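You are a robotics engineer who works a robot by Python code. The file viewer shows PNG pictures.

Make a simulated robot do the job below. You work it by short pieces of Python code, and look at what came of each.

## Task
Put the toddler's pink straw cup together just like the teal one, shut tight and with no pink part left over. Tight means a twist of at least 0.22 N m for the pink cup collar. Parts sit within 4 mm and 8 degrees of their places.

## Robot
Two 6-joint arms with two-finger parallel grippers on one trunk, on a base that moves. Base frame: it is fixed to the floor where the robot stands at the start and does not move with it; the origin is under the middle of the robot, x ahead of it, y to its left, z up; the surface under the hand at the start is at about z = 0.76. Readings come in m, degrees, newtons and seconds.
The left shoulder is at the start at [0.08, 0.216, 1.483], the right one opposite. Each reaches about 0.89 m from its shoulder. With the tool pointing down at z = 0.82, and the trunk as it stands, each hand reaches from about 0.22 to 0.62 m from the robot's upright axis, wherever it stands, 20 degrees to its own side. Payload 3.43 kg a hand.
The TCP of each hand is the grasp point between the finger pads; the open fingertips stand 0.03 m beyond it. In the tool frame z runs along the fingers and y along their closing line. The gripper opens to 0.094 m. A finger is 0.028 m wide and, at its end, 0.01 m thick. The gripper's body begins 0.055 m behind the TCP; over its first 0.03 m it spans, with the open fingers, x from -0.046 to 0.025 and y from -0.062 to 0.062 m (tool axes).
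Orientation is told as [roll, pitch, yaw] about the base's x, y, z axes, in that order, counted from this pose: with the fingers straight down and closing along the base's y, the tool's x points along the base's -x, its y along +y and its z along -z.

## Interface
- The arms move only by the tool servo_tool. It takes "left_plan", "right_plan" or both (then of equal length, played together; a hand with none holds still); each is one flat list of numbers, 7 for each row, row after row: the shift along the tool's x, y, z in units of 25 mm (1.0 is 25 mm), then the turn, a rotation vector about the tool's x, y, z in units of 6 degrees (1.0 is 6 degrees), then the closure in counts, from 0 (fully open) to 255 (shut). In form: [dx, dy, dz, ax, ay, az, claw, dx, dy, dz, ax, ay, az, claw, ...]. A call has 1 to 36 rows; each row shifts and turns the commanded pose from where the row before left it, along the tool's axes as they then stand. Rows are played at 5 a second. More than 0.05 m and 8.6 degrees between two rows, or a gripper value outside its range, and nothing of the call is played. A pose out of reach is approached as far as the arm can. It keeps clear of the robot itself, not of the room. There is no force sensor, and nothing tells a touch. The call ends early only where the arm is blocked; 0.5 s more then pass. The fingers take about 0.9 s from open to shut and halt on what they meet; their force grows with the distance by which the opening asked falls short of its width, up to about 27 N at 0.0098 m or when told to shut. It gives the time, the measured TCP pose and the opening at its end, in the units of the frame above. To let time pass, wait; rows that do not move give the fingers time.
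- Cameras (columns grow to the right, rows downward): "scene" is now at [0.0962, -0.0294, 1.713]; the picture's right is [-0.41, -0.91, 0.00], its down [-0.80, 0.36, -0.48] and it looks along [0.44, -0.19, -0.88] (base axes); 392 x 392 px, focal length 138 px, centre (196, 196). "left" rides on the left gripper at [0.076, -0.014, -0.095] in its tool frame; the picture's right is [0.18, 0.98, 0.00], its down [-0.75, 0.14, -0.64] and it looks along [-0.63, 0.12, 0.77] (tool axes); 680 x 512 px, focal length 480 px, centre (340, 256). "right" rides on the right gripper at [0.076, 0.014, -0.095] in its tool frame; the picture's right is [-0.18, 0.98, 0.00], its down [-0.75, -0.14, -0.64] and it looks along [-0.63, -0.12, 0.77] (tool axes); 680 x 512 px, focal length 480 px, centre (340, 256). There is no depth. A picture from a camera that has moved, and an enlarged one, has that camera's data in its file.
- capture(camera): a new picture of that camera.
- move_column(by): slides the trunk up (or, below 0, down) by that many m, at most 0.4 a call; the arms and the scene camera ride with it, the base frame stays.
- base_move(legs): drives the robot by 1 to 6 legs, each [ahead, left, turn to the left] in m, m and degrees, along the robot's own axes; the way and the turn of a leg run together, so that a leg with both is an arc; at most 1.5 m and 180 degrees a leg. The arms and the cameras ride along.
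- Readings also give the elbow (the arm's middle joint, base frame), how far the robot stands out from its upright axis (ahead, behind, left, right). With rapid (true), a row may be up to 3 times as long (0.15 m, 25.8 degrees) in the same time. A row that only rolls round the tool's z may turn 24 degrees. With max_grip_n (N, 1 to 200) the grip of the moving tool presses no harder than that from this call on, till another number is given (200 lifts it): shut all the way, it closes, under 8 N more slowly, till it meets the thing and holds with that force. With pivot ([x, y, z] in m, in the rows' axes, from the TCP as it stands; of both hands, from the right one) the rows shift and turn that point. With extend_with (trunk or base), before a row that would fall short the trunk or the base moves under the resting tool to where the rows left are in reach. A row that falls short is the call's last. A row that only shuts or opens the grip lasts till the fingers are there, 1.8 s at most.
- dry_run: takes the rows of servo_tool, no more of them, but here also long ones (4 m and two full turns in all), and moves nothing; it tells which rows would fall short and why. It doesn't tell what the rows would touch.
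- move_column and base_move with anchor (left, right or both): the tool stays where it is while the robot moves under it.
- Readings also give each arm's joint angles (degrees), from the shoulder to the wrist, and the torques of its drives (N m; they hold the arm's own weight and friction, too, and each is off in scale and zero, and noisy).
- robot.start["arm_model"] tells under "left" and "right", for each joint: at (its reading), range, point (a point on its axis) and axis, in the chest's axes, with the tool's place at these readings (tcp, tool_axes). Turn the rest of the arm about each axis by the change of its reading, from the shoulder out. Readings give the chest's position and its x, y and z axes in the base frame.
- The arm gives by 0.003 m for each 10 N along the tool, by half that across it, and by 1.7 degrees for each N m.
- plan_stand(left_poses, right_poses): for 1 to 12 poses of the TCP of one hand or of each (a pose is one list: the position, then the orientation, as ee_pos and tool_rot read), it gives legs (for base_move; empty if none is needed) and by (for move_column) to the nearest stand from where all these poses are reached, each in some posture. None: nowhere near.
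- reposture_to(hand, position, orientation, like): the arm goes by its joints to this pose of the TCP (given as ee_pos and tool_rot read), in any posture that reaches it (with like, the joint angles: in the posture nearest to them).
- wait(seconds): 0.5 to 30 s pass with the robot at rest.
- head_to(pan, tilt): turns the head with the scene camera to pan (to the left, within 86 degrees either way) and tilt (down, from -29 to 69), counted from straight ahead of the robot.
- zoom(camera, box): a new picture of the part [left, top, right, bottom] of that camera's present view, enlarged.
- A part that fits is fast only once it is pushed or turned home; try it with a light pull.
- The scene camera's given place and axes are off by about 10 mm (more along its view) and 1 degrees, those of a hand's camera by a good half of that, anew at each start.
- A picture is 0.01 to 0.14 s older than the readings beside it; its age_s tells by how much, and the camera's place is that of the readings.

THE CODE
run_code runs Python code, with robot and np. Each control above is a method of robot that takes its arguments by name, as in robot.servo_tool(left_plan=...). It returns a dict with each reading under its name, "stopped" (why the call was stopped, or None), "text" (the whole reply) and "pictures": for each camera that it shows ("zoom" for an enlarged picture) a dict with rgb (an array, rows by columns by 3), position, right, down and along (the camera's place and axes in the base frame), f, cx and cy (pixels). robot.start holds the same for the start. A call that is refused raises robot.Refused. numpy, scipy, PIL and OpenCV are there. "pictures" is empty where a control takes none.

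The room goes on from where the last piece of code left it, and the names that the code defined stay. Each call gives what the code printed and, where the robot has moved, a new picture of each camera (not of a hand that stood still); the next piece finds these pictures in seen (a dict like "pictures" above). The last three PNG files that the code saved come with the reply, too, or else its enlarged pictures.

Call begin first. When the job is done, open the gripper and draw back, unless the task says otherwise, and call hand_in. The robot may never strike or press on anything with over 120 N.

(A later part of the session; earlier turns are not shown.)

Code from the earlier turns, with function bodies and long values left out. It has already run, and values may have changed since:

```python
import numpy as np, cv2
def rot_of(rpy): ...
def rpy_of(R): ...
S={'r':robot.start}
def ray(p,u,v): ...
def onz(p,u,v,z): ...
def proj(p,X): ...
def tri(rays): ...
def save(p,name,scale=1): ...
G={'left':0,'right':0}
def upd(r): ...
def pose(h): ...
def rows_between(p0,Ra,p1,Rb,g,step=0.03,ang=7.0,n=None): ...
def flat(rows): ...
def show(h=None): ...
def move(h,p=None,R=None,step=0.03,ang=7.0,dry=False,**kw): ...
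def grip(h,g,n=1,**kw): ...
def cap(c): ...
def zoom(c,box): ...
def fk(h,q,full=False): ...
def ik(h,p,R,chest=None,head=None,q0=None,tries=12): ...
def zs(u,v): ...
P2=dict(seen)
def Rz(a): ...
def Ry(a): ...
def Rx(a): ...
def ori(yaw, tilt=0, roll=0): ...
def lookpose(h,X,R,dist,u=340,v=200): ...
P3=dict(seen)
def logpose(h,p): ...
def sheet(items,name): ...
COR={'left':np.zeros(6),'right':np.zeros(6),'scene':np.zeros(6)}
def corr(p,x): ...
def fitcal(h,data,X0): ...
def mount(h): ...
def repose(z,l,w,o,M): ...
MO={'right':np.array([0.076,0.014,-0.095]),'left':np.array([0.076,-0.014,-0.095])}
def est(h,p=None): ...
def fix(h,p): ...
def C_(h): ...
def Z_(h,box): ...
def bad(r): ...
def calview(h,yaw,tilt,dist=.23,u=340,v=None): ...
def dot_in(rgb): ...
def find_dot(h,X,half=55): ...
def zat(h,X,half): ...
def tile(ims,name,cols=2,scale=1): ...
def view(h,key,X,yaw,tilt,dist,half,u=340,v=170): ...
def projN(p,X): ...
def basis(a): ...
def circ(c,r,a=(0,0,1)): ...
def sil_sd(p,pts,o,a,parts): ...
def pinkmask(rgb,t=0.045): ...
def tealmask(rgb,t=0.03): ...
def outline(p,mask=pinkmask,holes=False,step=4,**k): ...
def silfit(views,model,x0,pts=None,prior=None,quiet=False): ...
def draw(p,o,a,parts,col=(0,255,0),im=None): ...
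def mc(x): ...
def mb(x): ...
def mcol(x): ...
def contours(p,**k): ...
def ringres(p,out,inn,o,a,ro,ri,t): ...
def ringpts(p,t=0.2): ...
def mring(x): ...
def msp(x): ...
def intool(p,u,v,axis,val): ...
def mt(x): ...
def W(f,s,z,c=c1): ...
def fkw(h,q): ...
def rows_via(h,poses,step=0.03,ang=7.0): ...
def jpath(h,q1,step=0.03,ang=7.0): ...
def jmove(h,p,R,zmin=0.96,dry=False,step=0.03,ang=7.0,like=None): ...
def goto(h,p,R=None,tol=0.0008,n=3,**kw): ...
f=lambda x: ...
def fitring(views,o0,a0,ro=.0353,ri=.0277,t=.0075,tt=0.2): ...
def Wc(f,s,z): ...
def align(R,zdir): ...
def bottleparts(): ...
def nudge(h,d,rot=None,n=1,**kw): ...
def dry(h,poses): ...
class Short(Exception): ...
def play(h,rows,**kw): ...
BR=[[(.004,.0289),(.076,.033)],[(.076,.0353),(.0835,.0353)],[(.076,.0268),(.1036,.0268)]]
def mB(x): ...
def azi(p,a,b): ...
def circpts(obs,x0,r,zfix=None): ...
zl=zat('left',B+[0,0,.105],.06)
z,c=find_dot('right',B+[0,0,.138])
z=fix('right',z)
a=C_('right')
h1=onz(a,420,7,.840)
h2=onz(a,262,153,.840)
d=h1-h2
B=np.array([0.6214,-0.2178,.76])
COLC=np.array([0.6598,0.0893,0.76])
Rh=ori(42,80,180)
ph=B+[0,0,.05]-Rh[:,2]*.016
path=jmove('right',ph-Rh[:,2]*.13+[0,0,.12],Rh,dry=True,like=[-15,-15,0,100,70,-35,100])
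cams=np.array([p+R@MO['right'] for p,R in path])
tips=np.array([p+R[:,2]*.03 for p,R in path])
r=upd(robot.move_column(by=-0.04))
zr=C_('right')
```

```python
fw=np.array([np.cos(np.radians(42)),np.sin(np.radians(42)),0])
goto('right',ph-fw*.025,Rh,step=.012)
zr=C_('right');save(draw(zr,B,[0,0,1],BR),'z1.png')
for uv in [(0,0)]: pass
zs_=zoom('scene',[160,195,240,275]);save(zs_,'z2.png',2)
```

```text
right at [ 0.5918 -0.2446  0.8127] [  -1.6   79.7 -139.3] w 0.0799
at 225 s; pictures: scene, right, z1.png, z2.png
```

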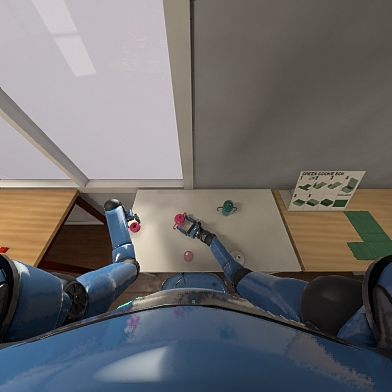

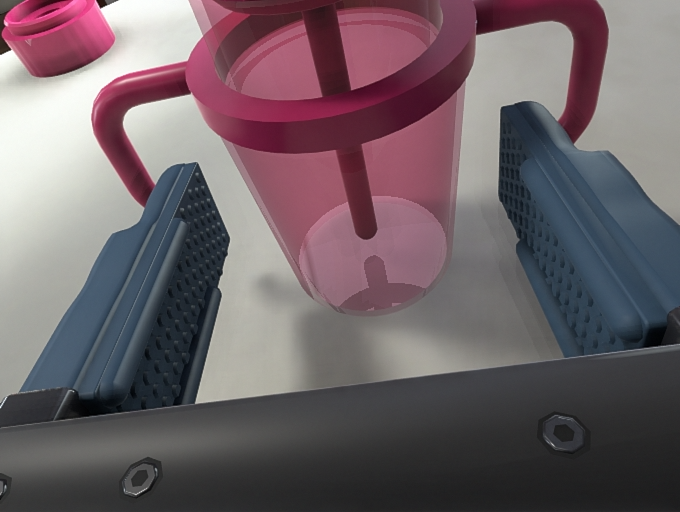

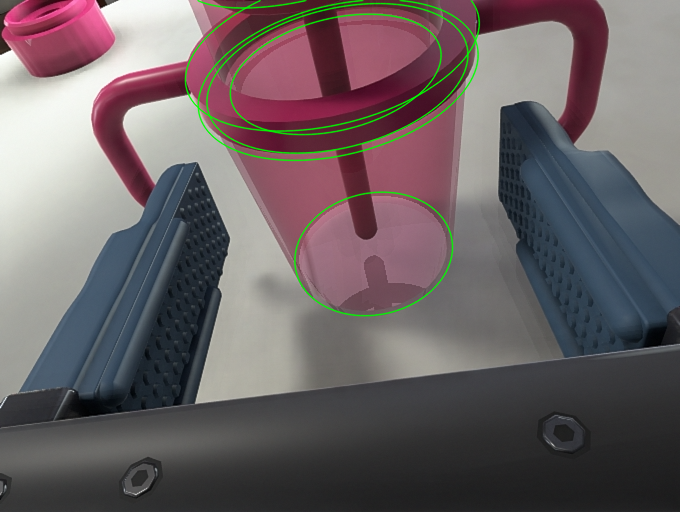

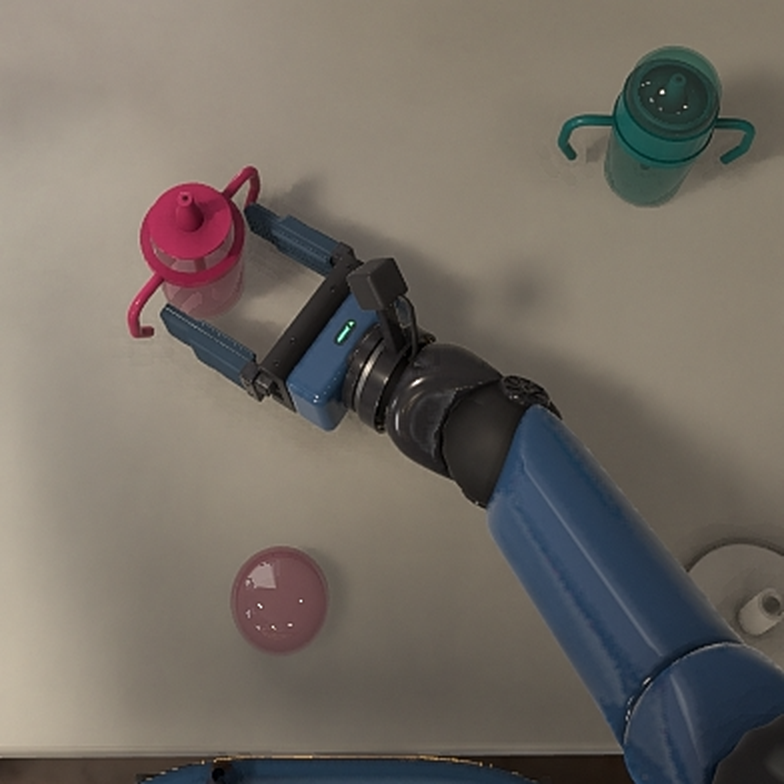

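```python
goto('right',ph+fw*.002,Rh,step=.008)
za=C_('right')
grip('right',255,max_grip_n=200)
zb=C_('right');tile([za,zb],'z1.png');show('right')
```

```text
right at [ 0.6115 -0.2268  0.8137] [ 1.00e-01  8.00e+01 -1.38e+02] w 0.0799
right [ 0.6114 -0.2254  0.8135] [0.0, 80.0, -137.9] w 0.0644 q [-25.7, 9.0, 0.0, 43.9, 128.6, -37.8, 39.2] tq [-0.16, 8.41, -0.56, 3.88, 0.32, -0.51, -0.01]
t 228.9 stopped None chest [0.1147, -0.2045, 1.4224] base [0.1188, -0.2113, -13.2]
at 229 s; pictures: scene, right, z1.png
```

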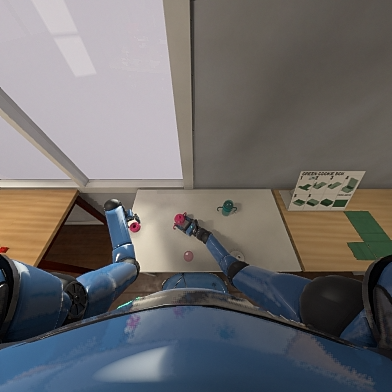

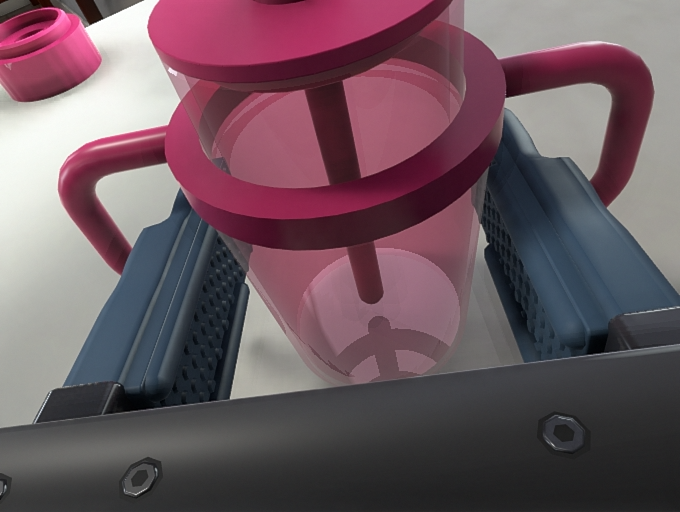

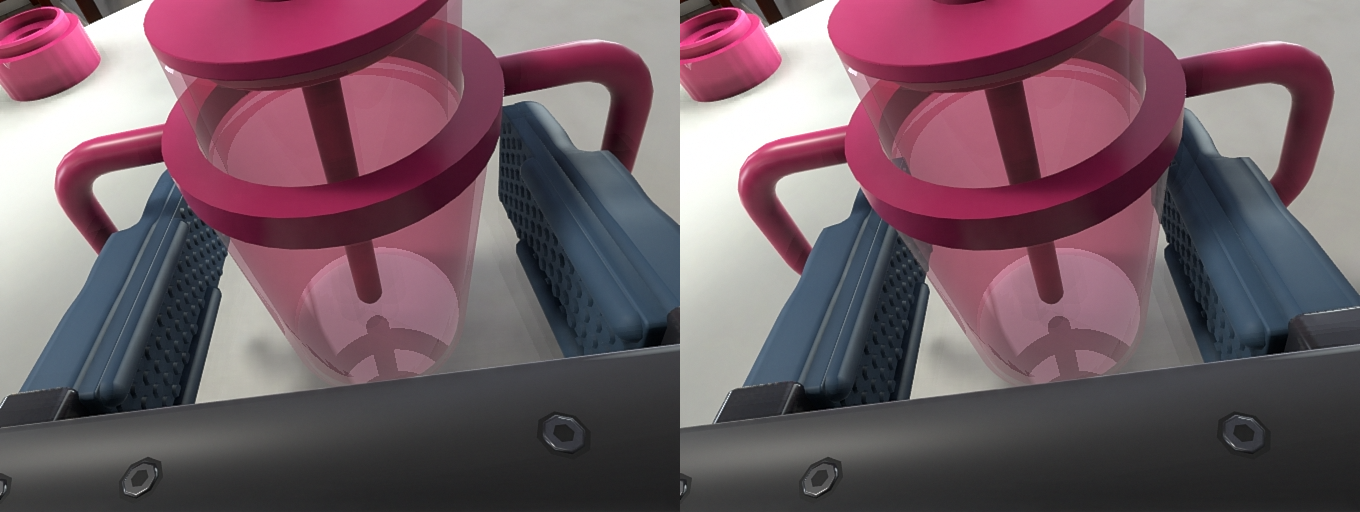

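```python
nudge('right',[0,0,0.004],n=2)
nudge('right',[0.597-B[0],-0.247-B[1],0],n=6)
nudge('right',[0,0,-0.004],n=3)
grip('right',60);grip('right',255)
show('right')
B=np.array([0.597,-0.247,.76])
z=zat('left',COLC+[0,0,.02],.055)
COLP=[[(0,.0326),(.027,.0326)],[(.027,.0275),(.033,.0275),(.035,.0255)]]
x=silfit([z],lambda x:([x[0],x[1],.7605],[0,0,1],COLP),COLC[:2],pts=[outline(z,t=.12)])
save(draw(z,[x[0],x[1],.7605],[0,0,1],COLP),'z1.png')
COLC[:2]=x
goto('left',COLC+[0,0,.036],ori(10),step=.012)
```

```text
right [ 0.5868 -0.256   0.8123] [-0.1, 80.1, -138.4] w 0.0647 q [-21.2, 3.0, 0.0, 51.6, 121.5, -39.7, 44.9] tq [-0.13, 7.09, -0.44, 3.96, 0.44, -0.51, -0.03]
t 233.9 stopped None chest [0.1147, -0.2045, 1.4224] base [0.1188, -0.2113, -13.2]
[0.6587 0.0901] med res mm 0.16 inl 0.98
left at [0.6587 0.0907 0.7963] [-0.1 -0.2 10.3] w 0.0942
at 236 s; pictures: scene, right, left, z1.png
```

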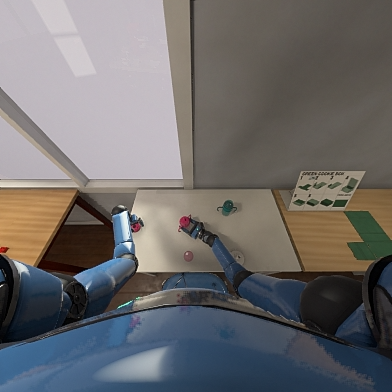

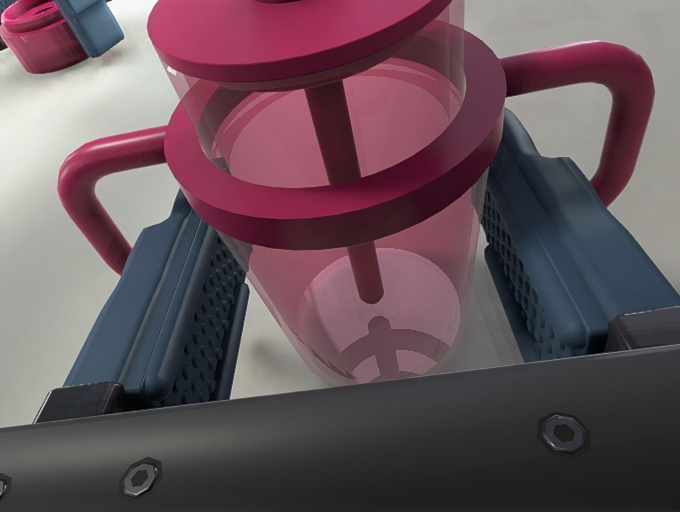

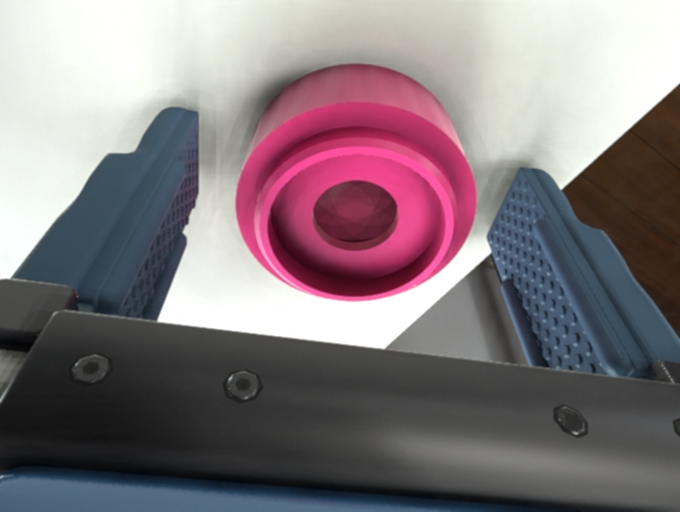

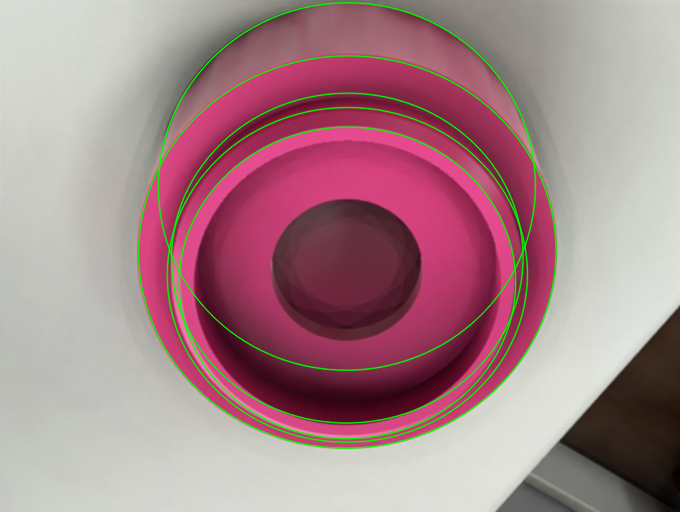

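```python
grip('left',255,max_grip_n=12)
nudge('left',[0,0,0.05],n=4)
z=Z_('left',[170,40,540,318])
def fitcol(views,o0,a0=(0,0,1),parts=None,t=.12):
    parts=parts or COLP;e,f_,a0=basis(a0)
    x=silfit(views,lambda x:(x[:3],a0+e*x[3]*30+f_*x[4]*30,parts),np.r_[o0,0,0],pts=[outline(p,t=t) for p in views],quiet=True)
    a=a0+e*x[3]*30+f_*x[4]*30;return x[:3],a/np.linalg.norm(a)
o,a=fitcol([z],z['T']+z['R']@[0,0,.036])
print('in tool',(z['R'].T@(o-z['T'])).round(4),(z['R'].T@a).round(3));save(draw(z,o,a,COLP),'z1.png');show('left')
print([ik('left',[B[0],B[1],zz],ori(130),tries=1) for zz in (.88,.95,.96,.97)])
dry('left',[([.6587,.09,.95],ori(10)),([.62,-.1,.95],ori(70)),([B[0],B[1],.95],ori(130))])
```

```text
in tool [0.0003 0.0006 0.0364] [ 0.011  0.009 -1.   ]
left [0.6598 0.0909 0.8451] [0.0, -0.1, 10.2] w 0.0655 q [27.0, 11.7, 0.0, 80.5, 0.1, -92.1, -3.7] tq [-0.38, 12.0, -0.08, 7.93, -0.11, -0.11, -0.15]
t 238.9 stopped None chest [0.1147, -0.2046, 1.4224] base [0.1188, -0.2113, -13.2]
[[[-20.4, 11.2, 0.0, 87.3, 0.0, -98.6, 163.4]], [[-20.4, 12.8, 0.0, 97.9, 0.0, -110.7, 163.4]], [[-20.4, 13.2, 0.0, 99.2, 0.0, -112.4, 163.4]], [[-20.4, 13.6, 0.0, 100.5, 0.0, -114.1, 163.4]]]
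10 every row is in reach
at 239 s; pictures: scene, left, z1.png
```

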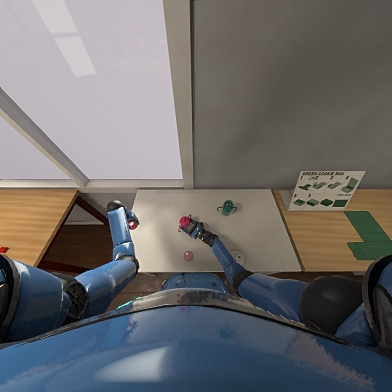

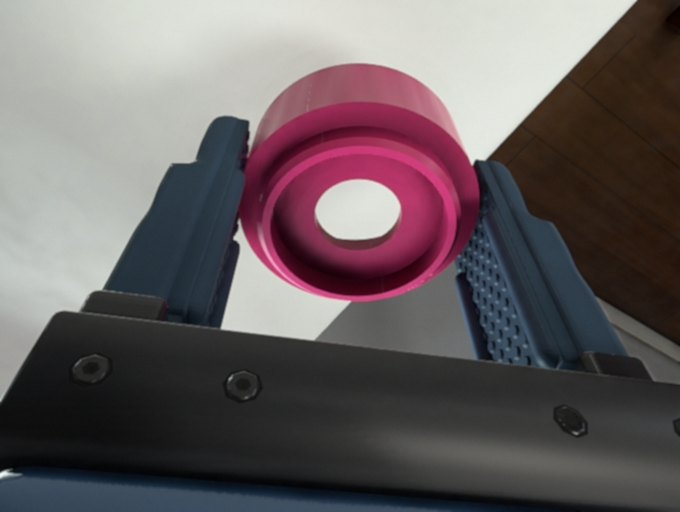

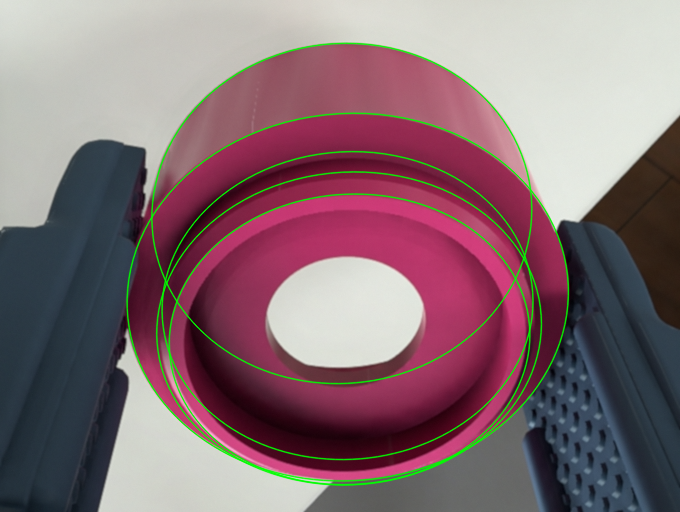

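```python
CT=np.array([0.0003,0.0005,0.0364])
zr=C_('right')
fl=circpts([(zr,[(148,28),(200,57),(280,65),(360,53),(420,25)])],[B[0],B[1],.8663],.0267,zfix=.8663)
rg=circpts([(zr,[(166,148),(250,214),(320,219),(400,198),(505,92)])],[B[0],B[1],.8445],.0353,zfix=.8445)
move('left',[.6587,.09,.95],ori(10));move('left',[.62,-.1,.95],ori(70))
Rc=ori(130)
goto('left',B+[0,0,.153]-Rc@CT,Rc)
zl=Z_('left',[170,0,540,278]);zr=C_('right')
FLN=[[(.1063,.0267),(.0845,.0353)]]
tile([draw(zl,B,[0,0,1],FLN),draw(zr,B,[0,0,1],FLN)],'z1.png')
```

```text
[ 0.597  -0.2469  0.8663] [ 1.24 -1.52 -0.38  0.8   0.76  0.  ]
[ 0.5974 -0.2458  0.8445] [-0.47 -0.38  0.44  0.27 -0.57  0.  ]
left at [ 0.5965 -0.2475  0.949 ] [ 0.000e+00 -1.000e-01  1.299e+02] w 0.0655
at 246 s; pictures: scene, left, z1.png
```

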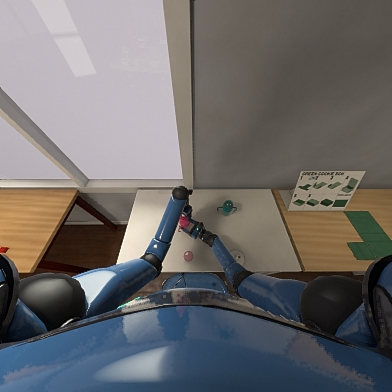

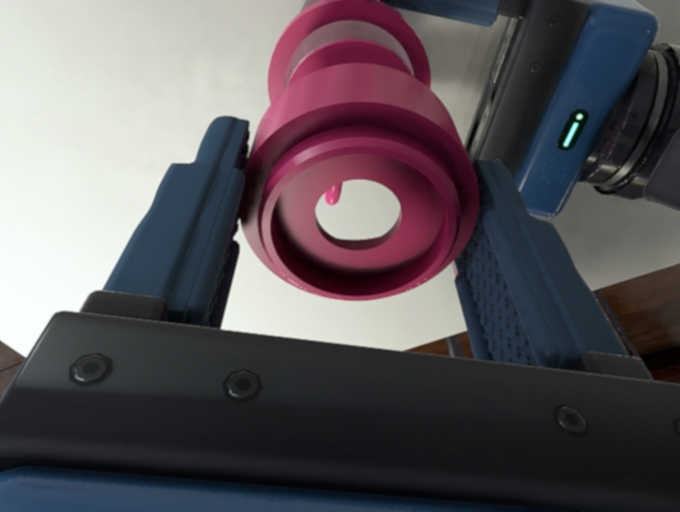

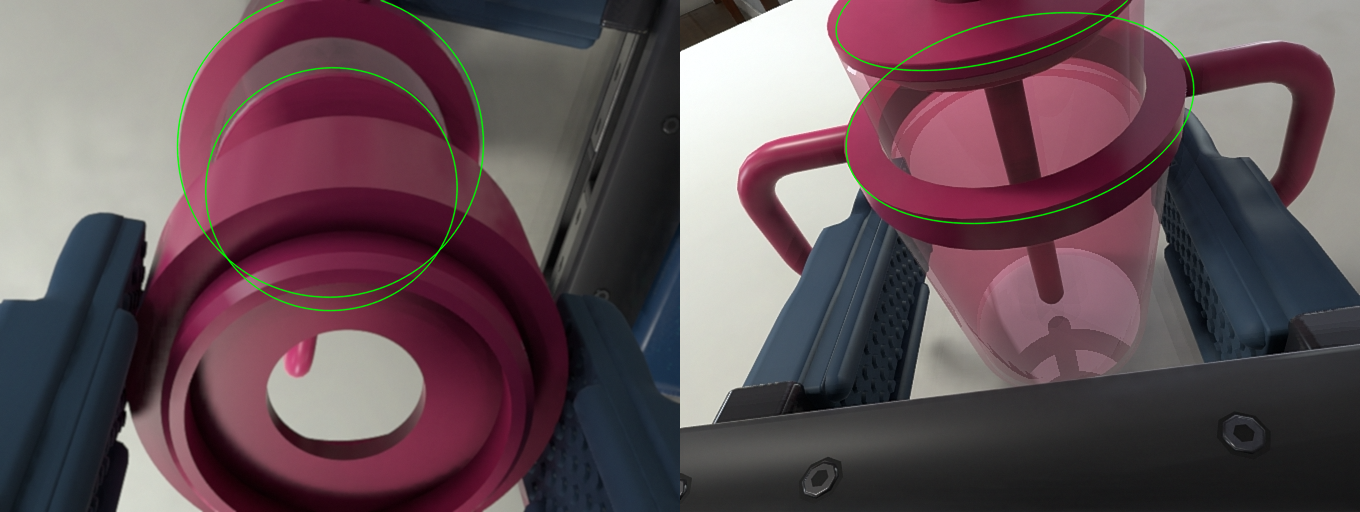

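```python
B=np.array([0.5971,-0.2457,.76])
goto('left',B+[0,0,.135]-Rc@CT,Rc,step=.008,tol=.0006)
goto('left',B+[0,0,.1095]-Rc@CT,Rc,step=.006,tol=.0006)
zl=Z_('left',[170,20,540,298]);zr=Z_('right',[100,0,560,346])
o=zl['T']+zl['R']@CT;print(o)
tile([draw(zl,B,[0,0,1],[[(.0845,.0353),(.1386,.0045)]]),draw(zr,o,[0,0,1],[[(0,.0326)]],(0,255,255),draw(zr,B,[0,0,1],FLN)),zl,zr],'z1.png')
```

```text
left at [ 0.5971 -0.2451  0.9314] [ 1.000e-01 -1.000e-01  1.304e+02] w 0.0655
left at [ 0.5976 -0.2455  0.9057] [ -0.2   0.3 129.9] w 0.0655
[ 0.59763743 -0.24609354  0.86929359]
at 250 s; pictures: scene, left, z1.png
```

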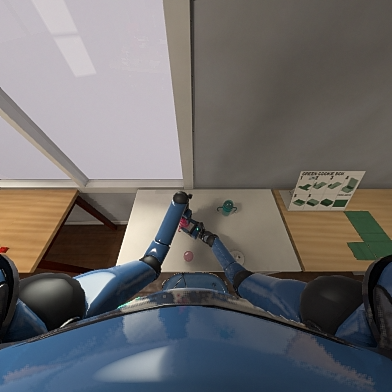

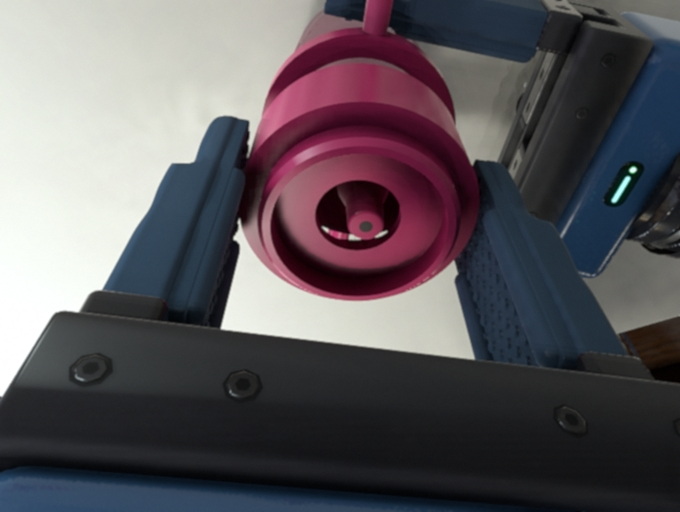

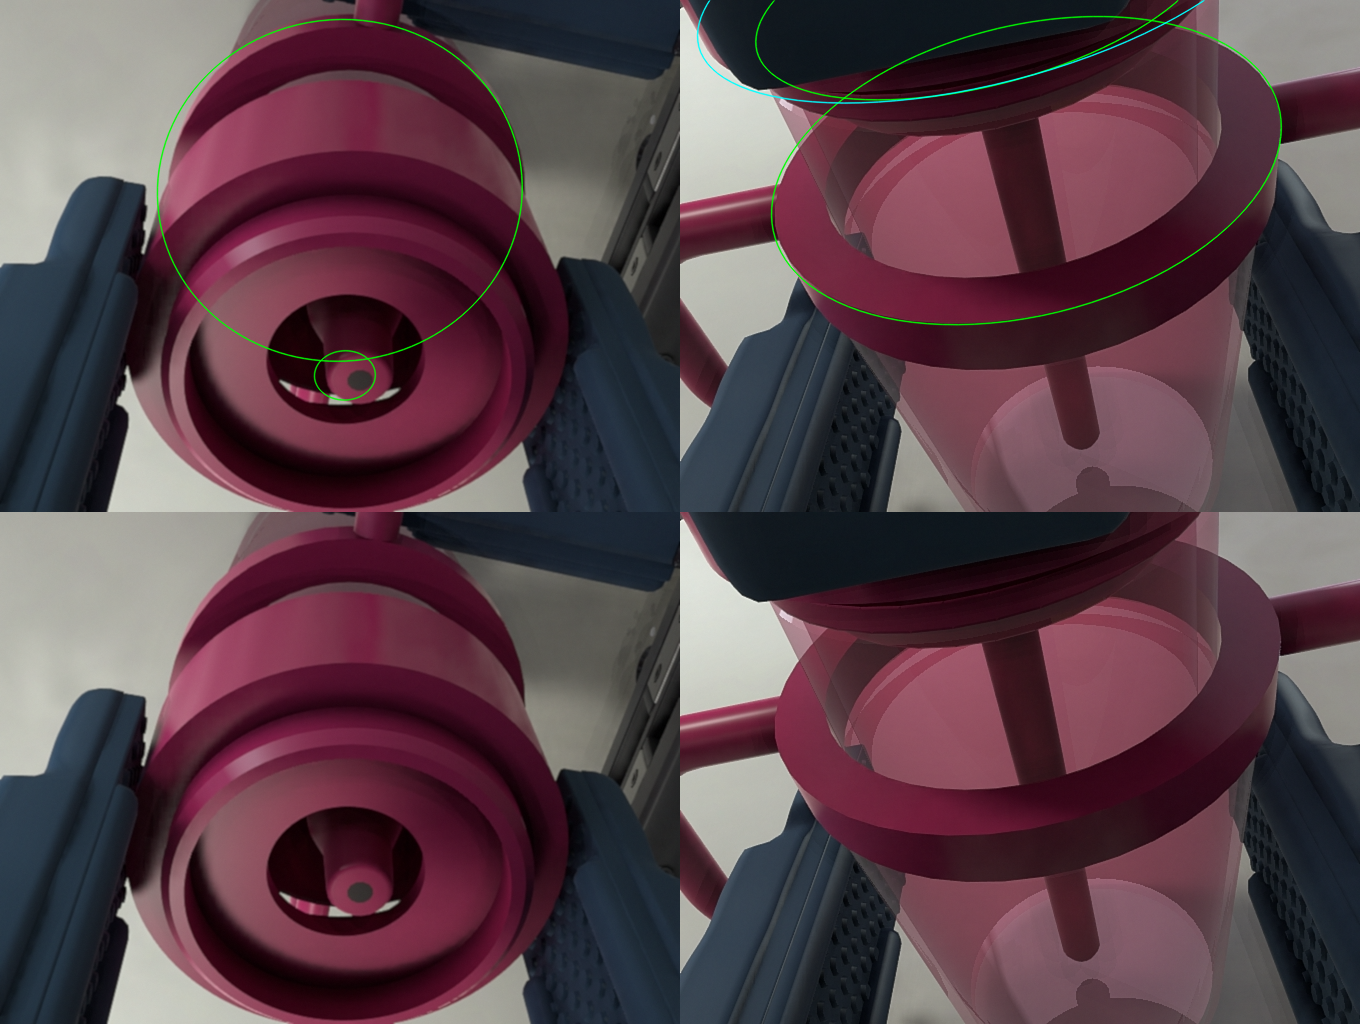

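```python
def tl(z,X): return (z['R'].T@(np.array(X)-z['T'])).round(4)
tip=onz(zl,359.5,380,.8986);print('tip',tip.round(4),tl(zl,tip))
rg=circpts([(zl,[(345,25),(230,72),(175,150),(455,70),(512,140),(523,185)])],[B[0],B[1],.8445],.0353,zfix=.8445);print(tl(zl,rg))
o,a=fitcol([Z_('left',[170,40,540,318])],zl['T']+zl['R']@CT) if False else (o,None)
print('hole',tl(zl,onz(zl,345.5,359,o[2]+.027)))
rg2=circpts([(zr,[(95,215),(140,287),(280,323),(450,295),(560,215),(601,130),(570,60)])],[B[0],B[1],.8445],.0353,zfix=.8445)
# bottle tilt from the right camera: straw end and base
zr2=Z_('right',[220,160,560,416]);save(draw(zr2,B,[0,0,1],BR),'z1.png')
show()
```

```text
tip [ 0.5951 -0.2469  0.8986] [-0.0005  0.0029  0.0071]
[ 0.5952 -0.245   0.8445] [ 1.25 -0.3  -0.73 -0.72 -0.29 -0.16  0.  ]
[-0.0022  0.0017  0.0612]
hole [0.0012 0.0004 0.0094]
[ 0.5973 -0.2459  0.8445] [-0.17 -0.37 -0.14  0.8  -0.23 -0.38 -0.1   0.  ]
left [ 0.5983 -0.2455  0.9057] [-0.2, 0.2, 129.9] w 0.0655 q [-20.3, 11.2, 0.0, 92.0, -0.1, -102.9, 163.1] tq [-0.85, 11.17, -0.07, 8.49, -0.28, -0.15, -0.08]
right [ 0.5869 -0.2561  0.8122] [0.1, 80.1, -138.2] w 0.0647 q [-21.3, 3.1, 0.0, 51.6, 121.5, -39.7, 44.9] tq [-0.08, 7.12, -0.47, 3.7, 0.29, -0.57, 0.01]
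t 250.4 stopped None chest [0.1148, -0.2046, 1.4224] base [0.1188, -0.2113, -13.2]
at 250 s; pictures: z1.png
```

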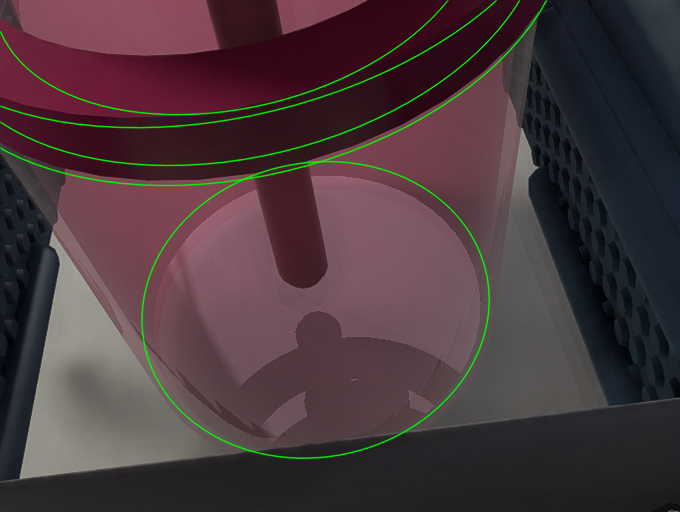

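```python
nudge('left',[-0.0020,-0.0002,0],n=2)
zl=Z_('left',[170,20,540,298]);zr=Z_('right',[60,0,560,376])
c=dot_in(zl['rgb']);print(c)
o=zl['T']+zl['R']@CT;print(o)
tile([zl,zr],'z1.png');show('left')
```

```text
[354.58578431 370.50245098]
[ 0.59651005 -0.24594491  0.86992219]
left [ 0.5971 -0.2455  0.9065] [-0.2, 0.3, 129.9] w 0.0655 q [-20.4, 10.9, 0.0, 92.5, -0.1, -103.0, 163.2] tq [-0.64, 10.66, -0.42, 8.8, -0.2, -0.25, -0.09]
t 251.1 stopped None chest [0.1148, -0.2046, 1.4224] base [0.1188, -0.2113, -13.2]
at 251 s; pictures: scene, z1.png
```

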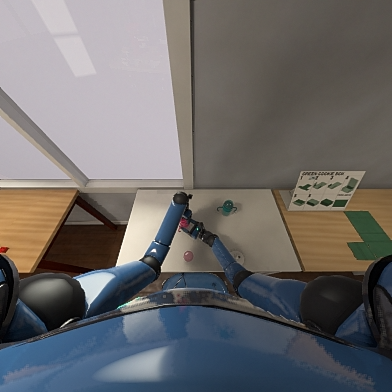

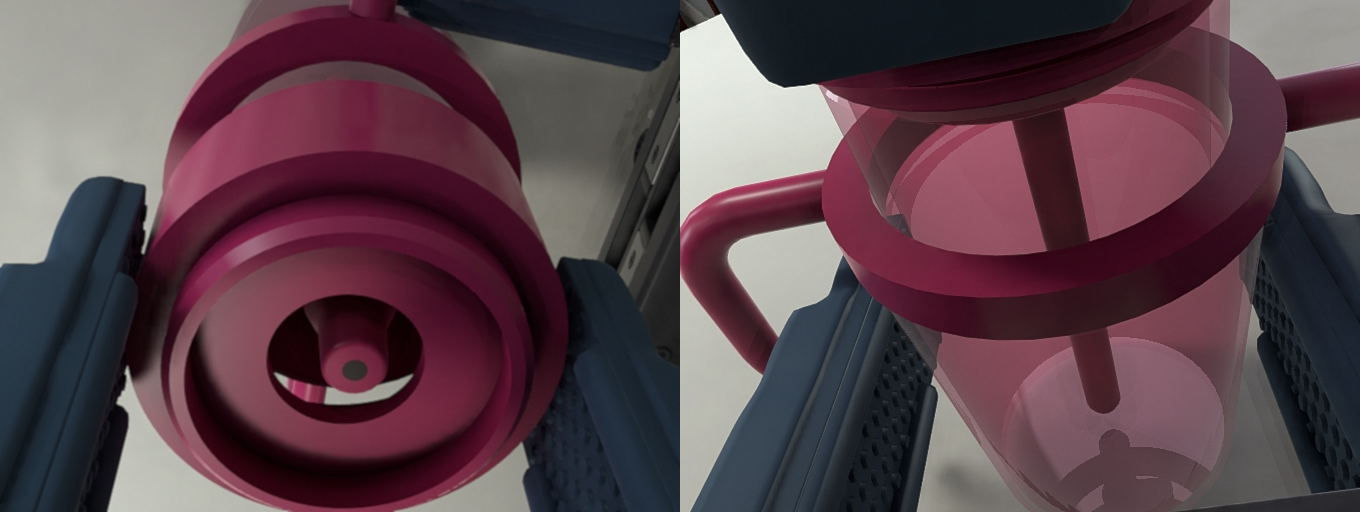

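```python
R=est('left')[1]
nudge('left',R[:,1]*0.0007,n=1)
ims=[]
for i in range(3):
    nudge('left',[0,0,-0.004],n=3)
    zl=Z_('left',[170,20,540,298]);zr=Z_('right',[60,0,560,376]);ims+=[zl,zr]
    print(zl['T'].round(4),dot_in(zl['rgb']),S['r']['left_joint torques'],S['r']['right_joint torques'])
tile(ims,'z1.png',scale=.8)
```

```text
[ 0.5965 -0.247   0.9025] [348.47578692 387.90677966] [-0.15, 11.07, -0.28, 8.17, -0.19, -0.12, -0.12] [-0.21, 6.6, -0.5, 4.11, 0.39, -0.43, -0.02]
[ 0.5953 -0.247   0.8989] [345.92857143 400.05952381] [-0.64, 11.87, -0.25, 8.52, -0.22, -0.04, -0.05] [-0.1, 6.92, -0.48, 3.84, 0.34, -0.44, 0.01]
[ 0.5949 -0.2455  0.8949] [348.37058824 413.57058824] [-0.24, 10.93, -0.04, 7.89, -0.31, -0.26, -0.03] [0.03, 7.08, -0.43, 3.55, 0.42, -0.52, -0.01]
at 254 s; pictures: scene, left, z1.png
```

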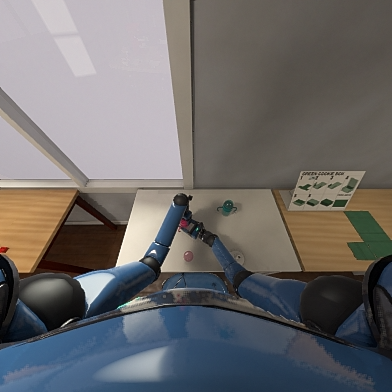

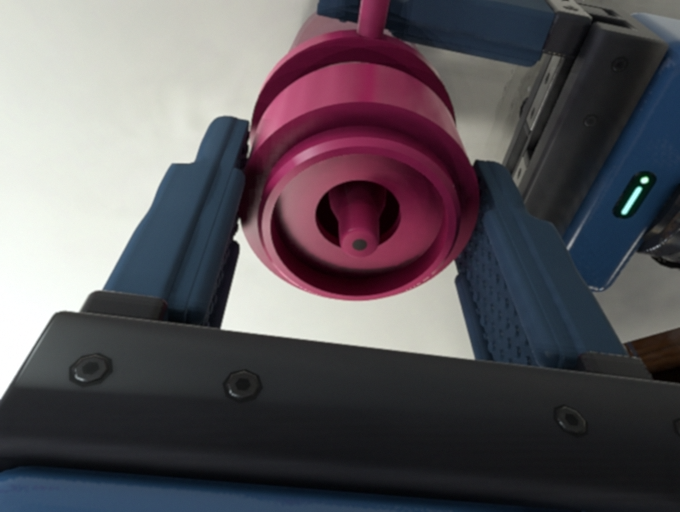

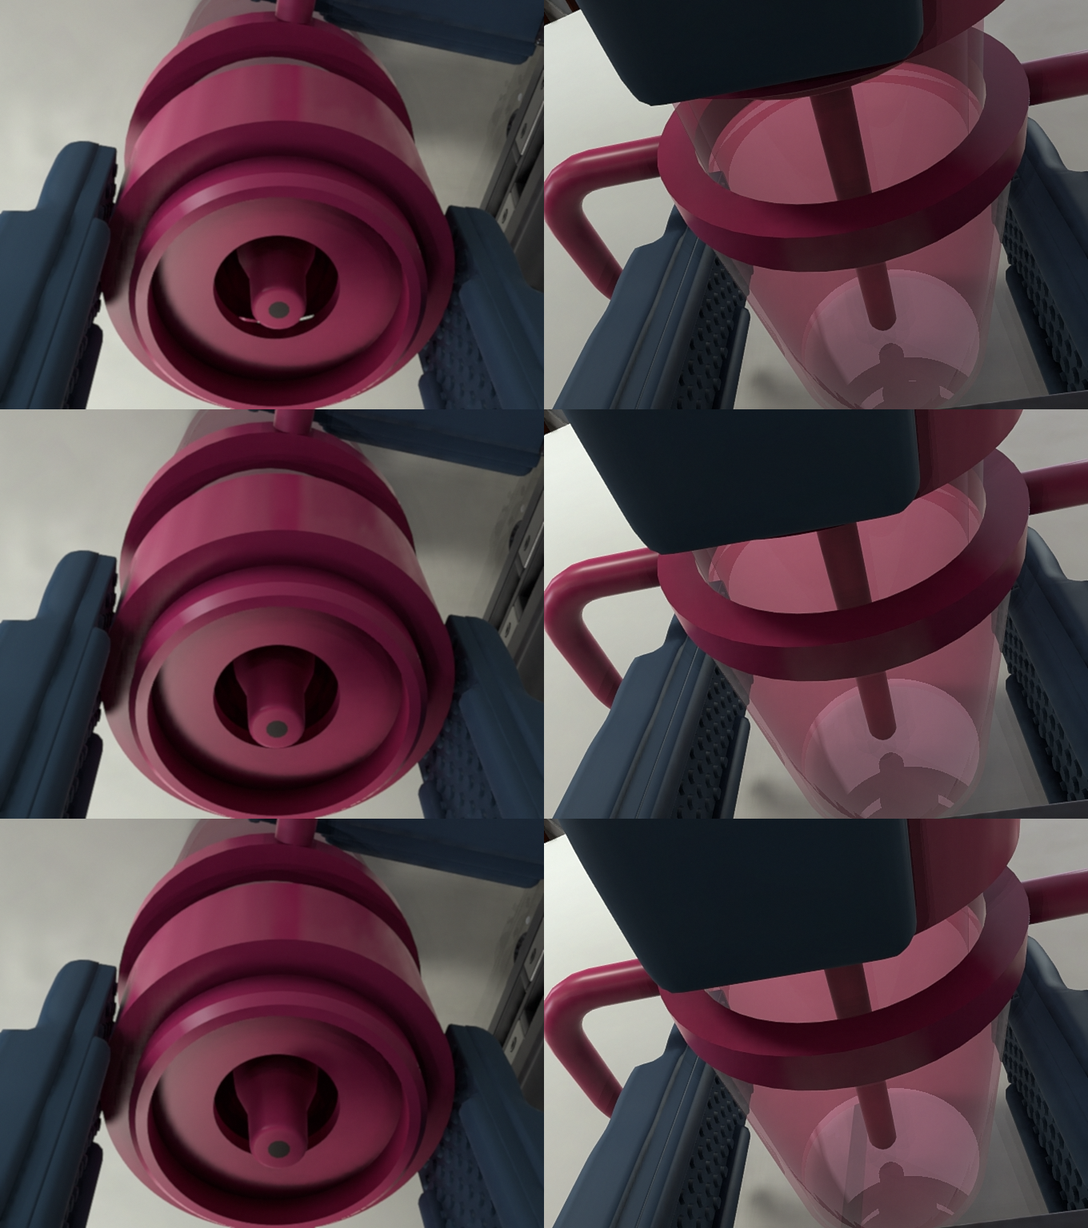

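```python
def probe():
    z=Z_('left',[170,20,540,298]);c=dot_in(z['rgb'])
    return z,c
z,c0=probe()
for i in range(7):
    nudge('left',[0,0,-0.002],n=2)
    z,c=probe()
    print(z['T'].round(4),c,(c-c0).round(1),S['r']['left_joint torques'],S['r']['right_joint torques'])
    if c[1]-c0[1]<3: break
    c0=c
tile([z,Z_('right',[60,0,560,376])],'z1.png')
```

```text
[ 0.5951 -0.2462  0.892 ] [349.33840749 427.04800937] [ 1.1 13.5] [-0.39, 10.83, -0.53, 8.63, -0.2, -0.14, -0.21] [-0.11, 6.85, -0.41, 4.24, 0.33, -0.39, 0.02]
[ 0.5955 -0.2462  0.8908] [349.2704918  435.79976581] [-0.1  8.8] [-0.47, 11.25, -0.2, 8.87, -0.19, -0.17, -0.14] [0.12, 7.16, -0.39, 3.75, 0.44, -0.5, -0.01]
[ 0.5954 -0.2459  0.8886] [348.11538462 446.23892774] [-1.2 10.4] [-0.37, 11.39, -0.05, 8.68, -0.37, -0.02, 0.01] [0.16, 6.9, -0.38, 3.9, 0.24, -0.36, 0.07]
[ 0.596  -0.2463  0.8886] [348.13741339 446.32678984] [0.  0.1] [-0.39, 9.6, -0.08, 6.79, -0.29, 0.17, -0.08] [-0.29, 7.15, -0.41, 3.87, 0.34, -0.79, 0.02]
at 257 s; pictures: scene, left, z1.png
```

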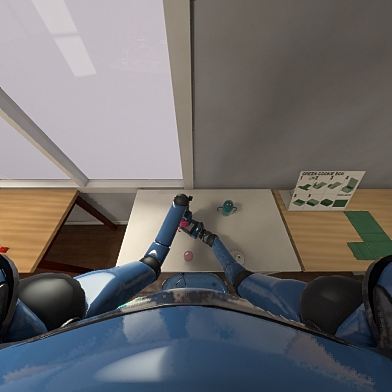

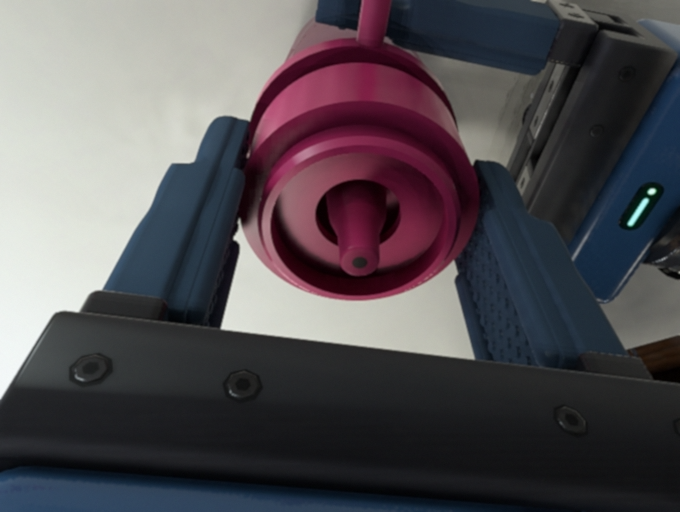

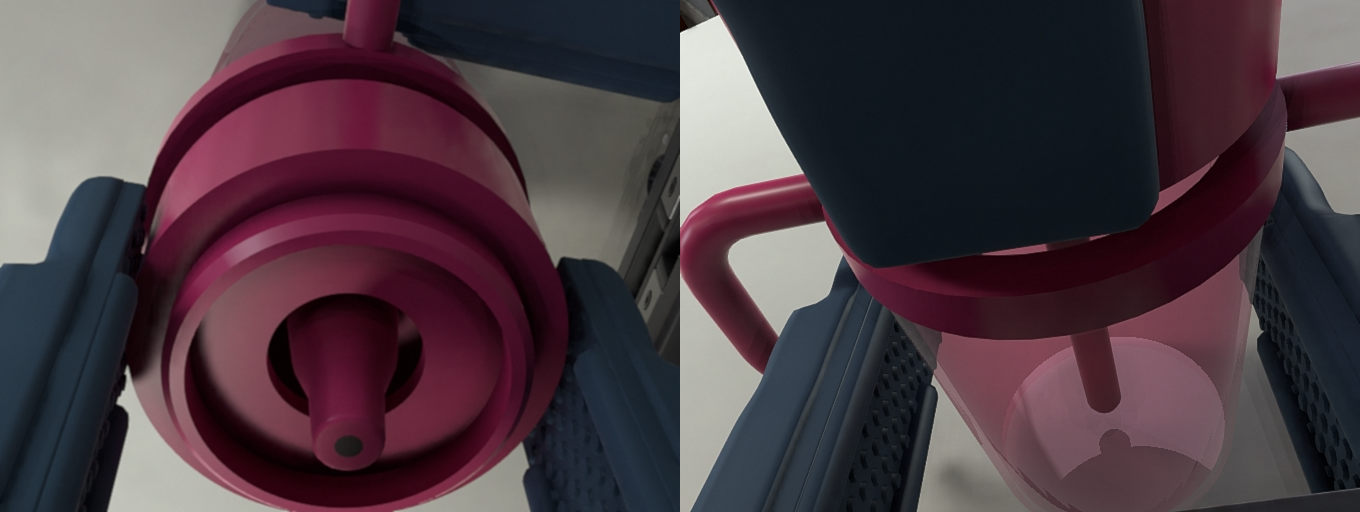

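```python
TOT=0
def twist(deg,pitch=0.0035,per=8.0):
    global TOT
    n=int(np.ceil(abs(deg)/per));a=deg/n
    r=play('left',[[0,0,pitch*a/360/0.025,0,0,a/6,G['left']]]*n);TOT+=deg
    z,c=probe()
    print(TOT,'T',z['T'].round(4),rpy_of(z['R']).round(1),'dot',None if c is None else c.round(1),'q7',r['left_joint angles'][6],'Ltq',r['left_joint torques'],'Rtq',r['right_joint torques'][4:],'w',r['left_width'])
    return z
ims=[]
for i in range(3):
    z=twist(40);ims+=[z,Z_('right',[60,0,560,376])]
tile(ims,'z1.png',scale=.8)
```

```text
40 T [ 0.5961 -0.2463  0.8876] [-0.2  0.2 90. ] dot [533.3 291.5] q7 123.5 Ltq [-0.34, 10.11, -0.19, 6.67, -0.1, 0.13, -0.21] Rtq [0.28, -0.73, -0.04] w 0.0656
80 T [ 0.5965 -0.2468  0.8873] [-0.3  0.  50. ] dot [166.2 369.7] q7 83.5 Ltq [-0.1, 10.05, 0.23, 6.91, 0.07, -0.04, -0.13] Rtq [0.18, -0.91, 0.02] w 0.0656
120 T [ 0.5962 -0.247   0.887 ] [-0.2 -0.1 10.1] dot [255.  385.6] q7 43.6 Ltq [-0.06, 8.92, -0.28, 7.4, -0.07, 0.04, -0.21] Rtq [0.37, -0.74, 0.0] w 0.0656
at 261 s; pictures: scene, left, z1.png
```

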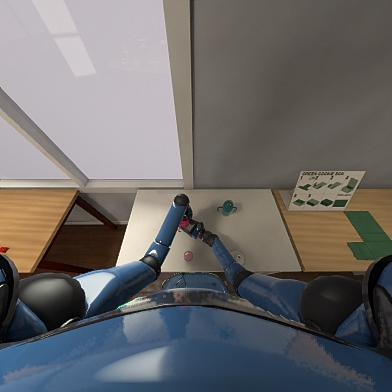

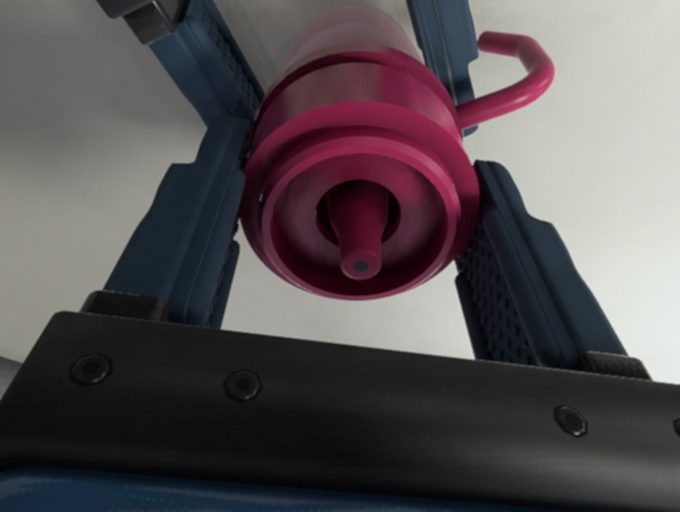

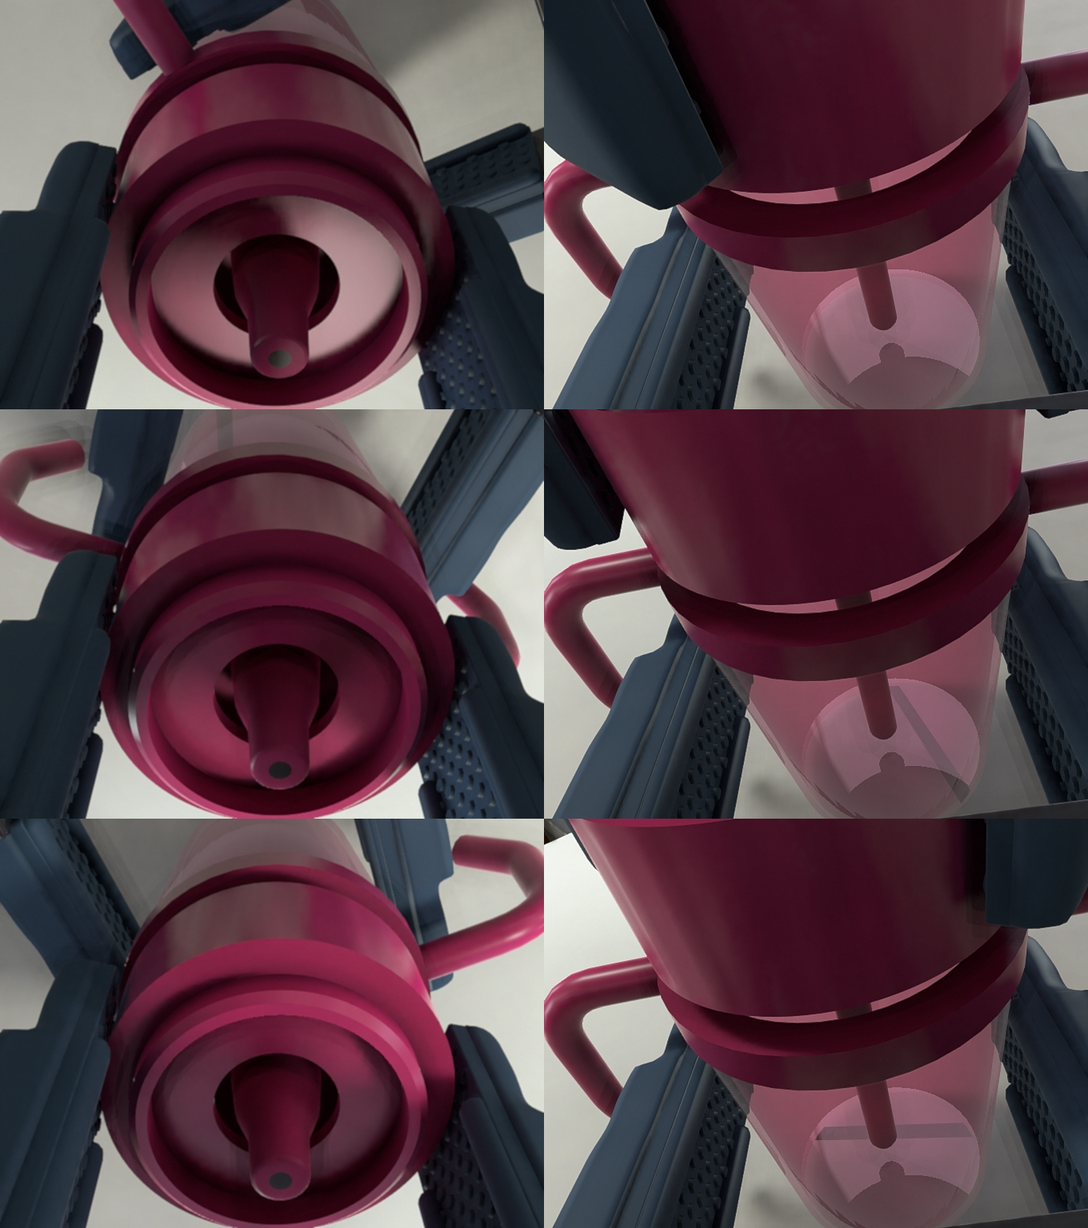

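```python
def probe():
    z=Z_('left',[170,20,540,298]);im=cv2.GaussianBlur(z['rgb'],(0,0),1.5).astype(float)[425:505,315:385]
    s=(im[...,0]-im[...,1])/(im[...,0]+im[...,1]+1)
    n_,lab,st,ce=cv2.connectedComponentsWithStats((s<0.2).astype(np.uint8))
    c=[ce[i]+[315.5,425.5] for i in range(1,n_) if 200<st[i,4]<900 and abs(st[i,2]-st[i,3])<9]
    return z,(c[0] if c else None)
ims=[]
for i in range(5):
    z=twist(41)
    if i in (1,4): ims+=[z,Z_('right',[60,0,560,376])]
    if S['r']['left_joint torques'][6]<-0.45 or S['r']['left_joint torques'][6]>0.2: break
tile(ims,'z1.png',scale=.8)
```

```text
161 T [ 0.596  -0.2471  0.8864] [ -0.1  -0.4 -31. ] dot [350.8 455.6] q7 2.5 Ltq [-0.36, 9.94, -0.15, 6.86, -0.12, -0.06, -0.18] Rtq [0.4, -0.7, 0.02] w 0.0656
202 T [ 0.5962 -0.2467  0.8874] [  0.1  -0.4 -71.8] dot [351.1 458.7] q7 -38.4 Ltq [0.47, 8.86, -0.38, 7.01, -0.52, -0.05, -0.27] Rtq [0.42, -0.65, 0.01] w 0.0656
243 T [ 0.5967 -0.2472  0.8859] [   0.3   -0.3 -112.8] dot [351. 461.] q7 -79.4 Ltq [0.4, 8.27, -0.04, 7.08, -0.56, -0.03, -0.22] Rtq [0.5, -0.8, -0.03] w 0.0656
284 T [ 0.5967 -0.247   0.885 ] [   0.2   -0.  -153.6] dot [350.3 463.2] q7 -120.1 Ltq [-0.54, 9.46, -0.29, 7.3, -0.3, 0.05, -0.18] Rtq [0.36, -0.83, -0.05] w 0.0656
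325 T [ 0.596  -0.2471  0.8848] [1.000e-01 3.000e-01 1.654e+02] dot [350.6 465.4] q7 -161.1 Ltq [-0.64, 8.93, 0.15, 6.03, -0.06, 0.01, -0.14] Rtq [0.46, -1.0, -0.09] w 0.0656
at 269 s; pictures: scene, left, z1.png
```

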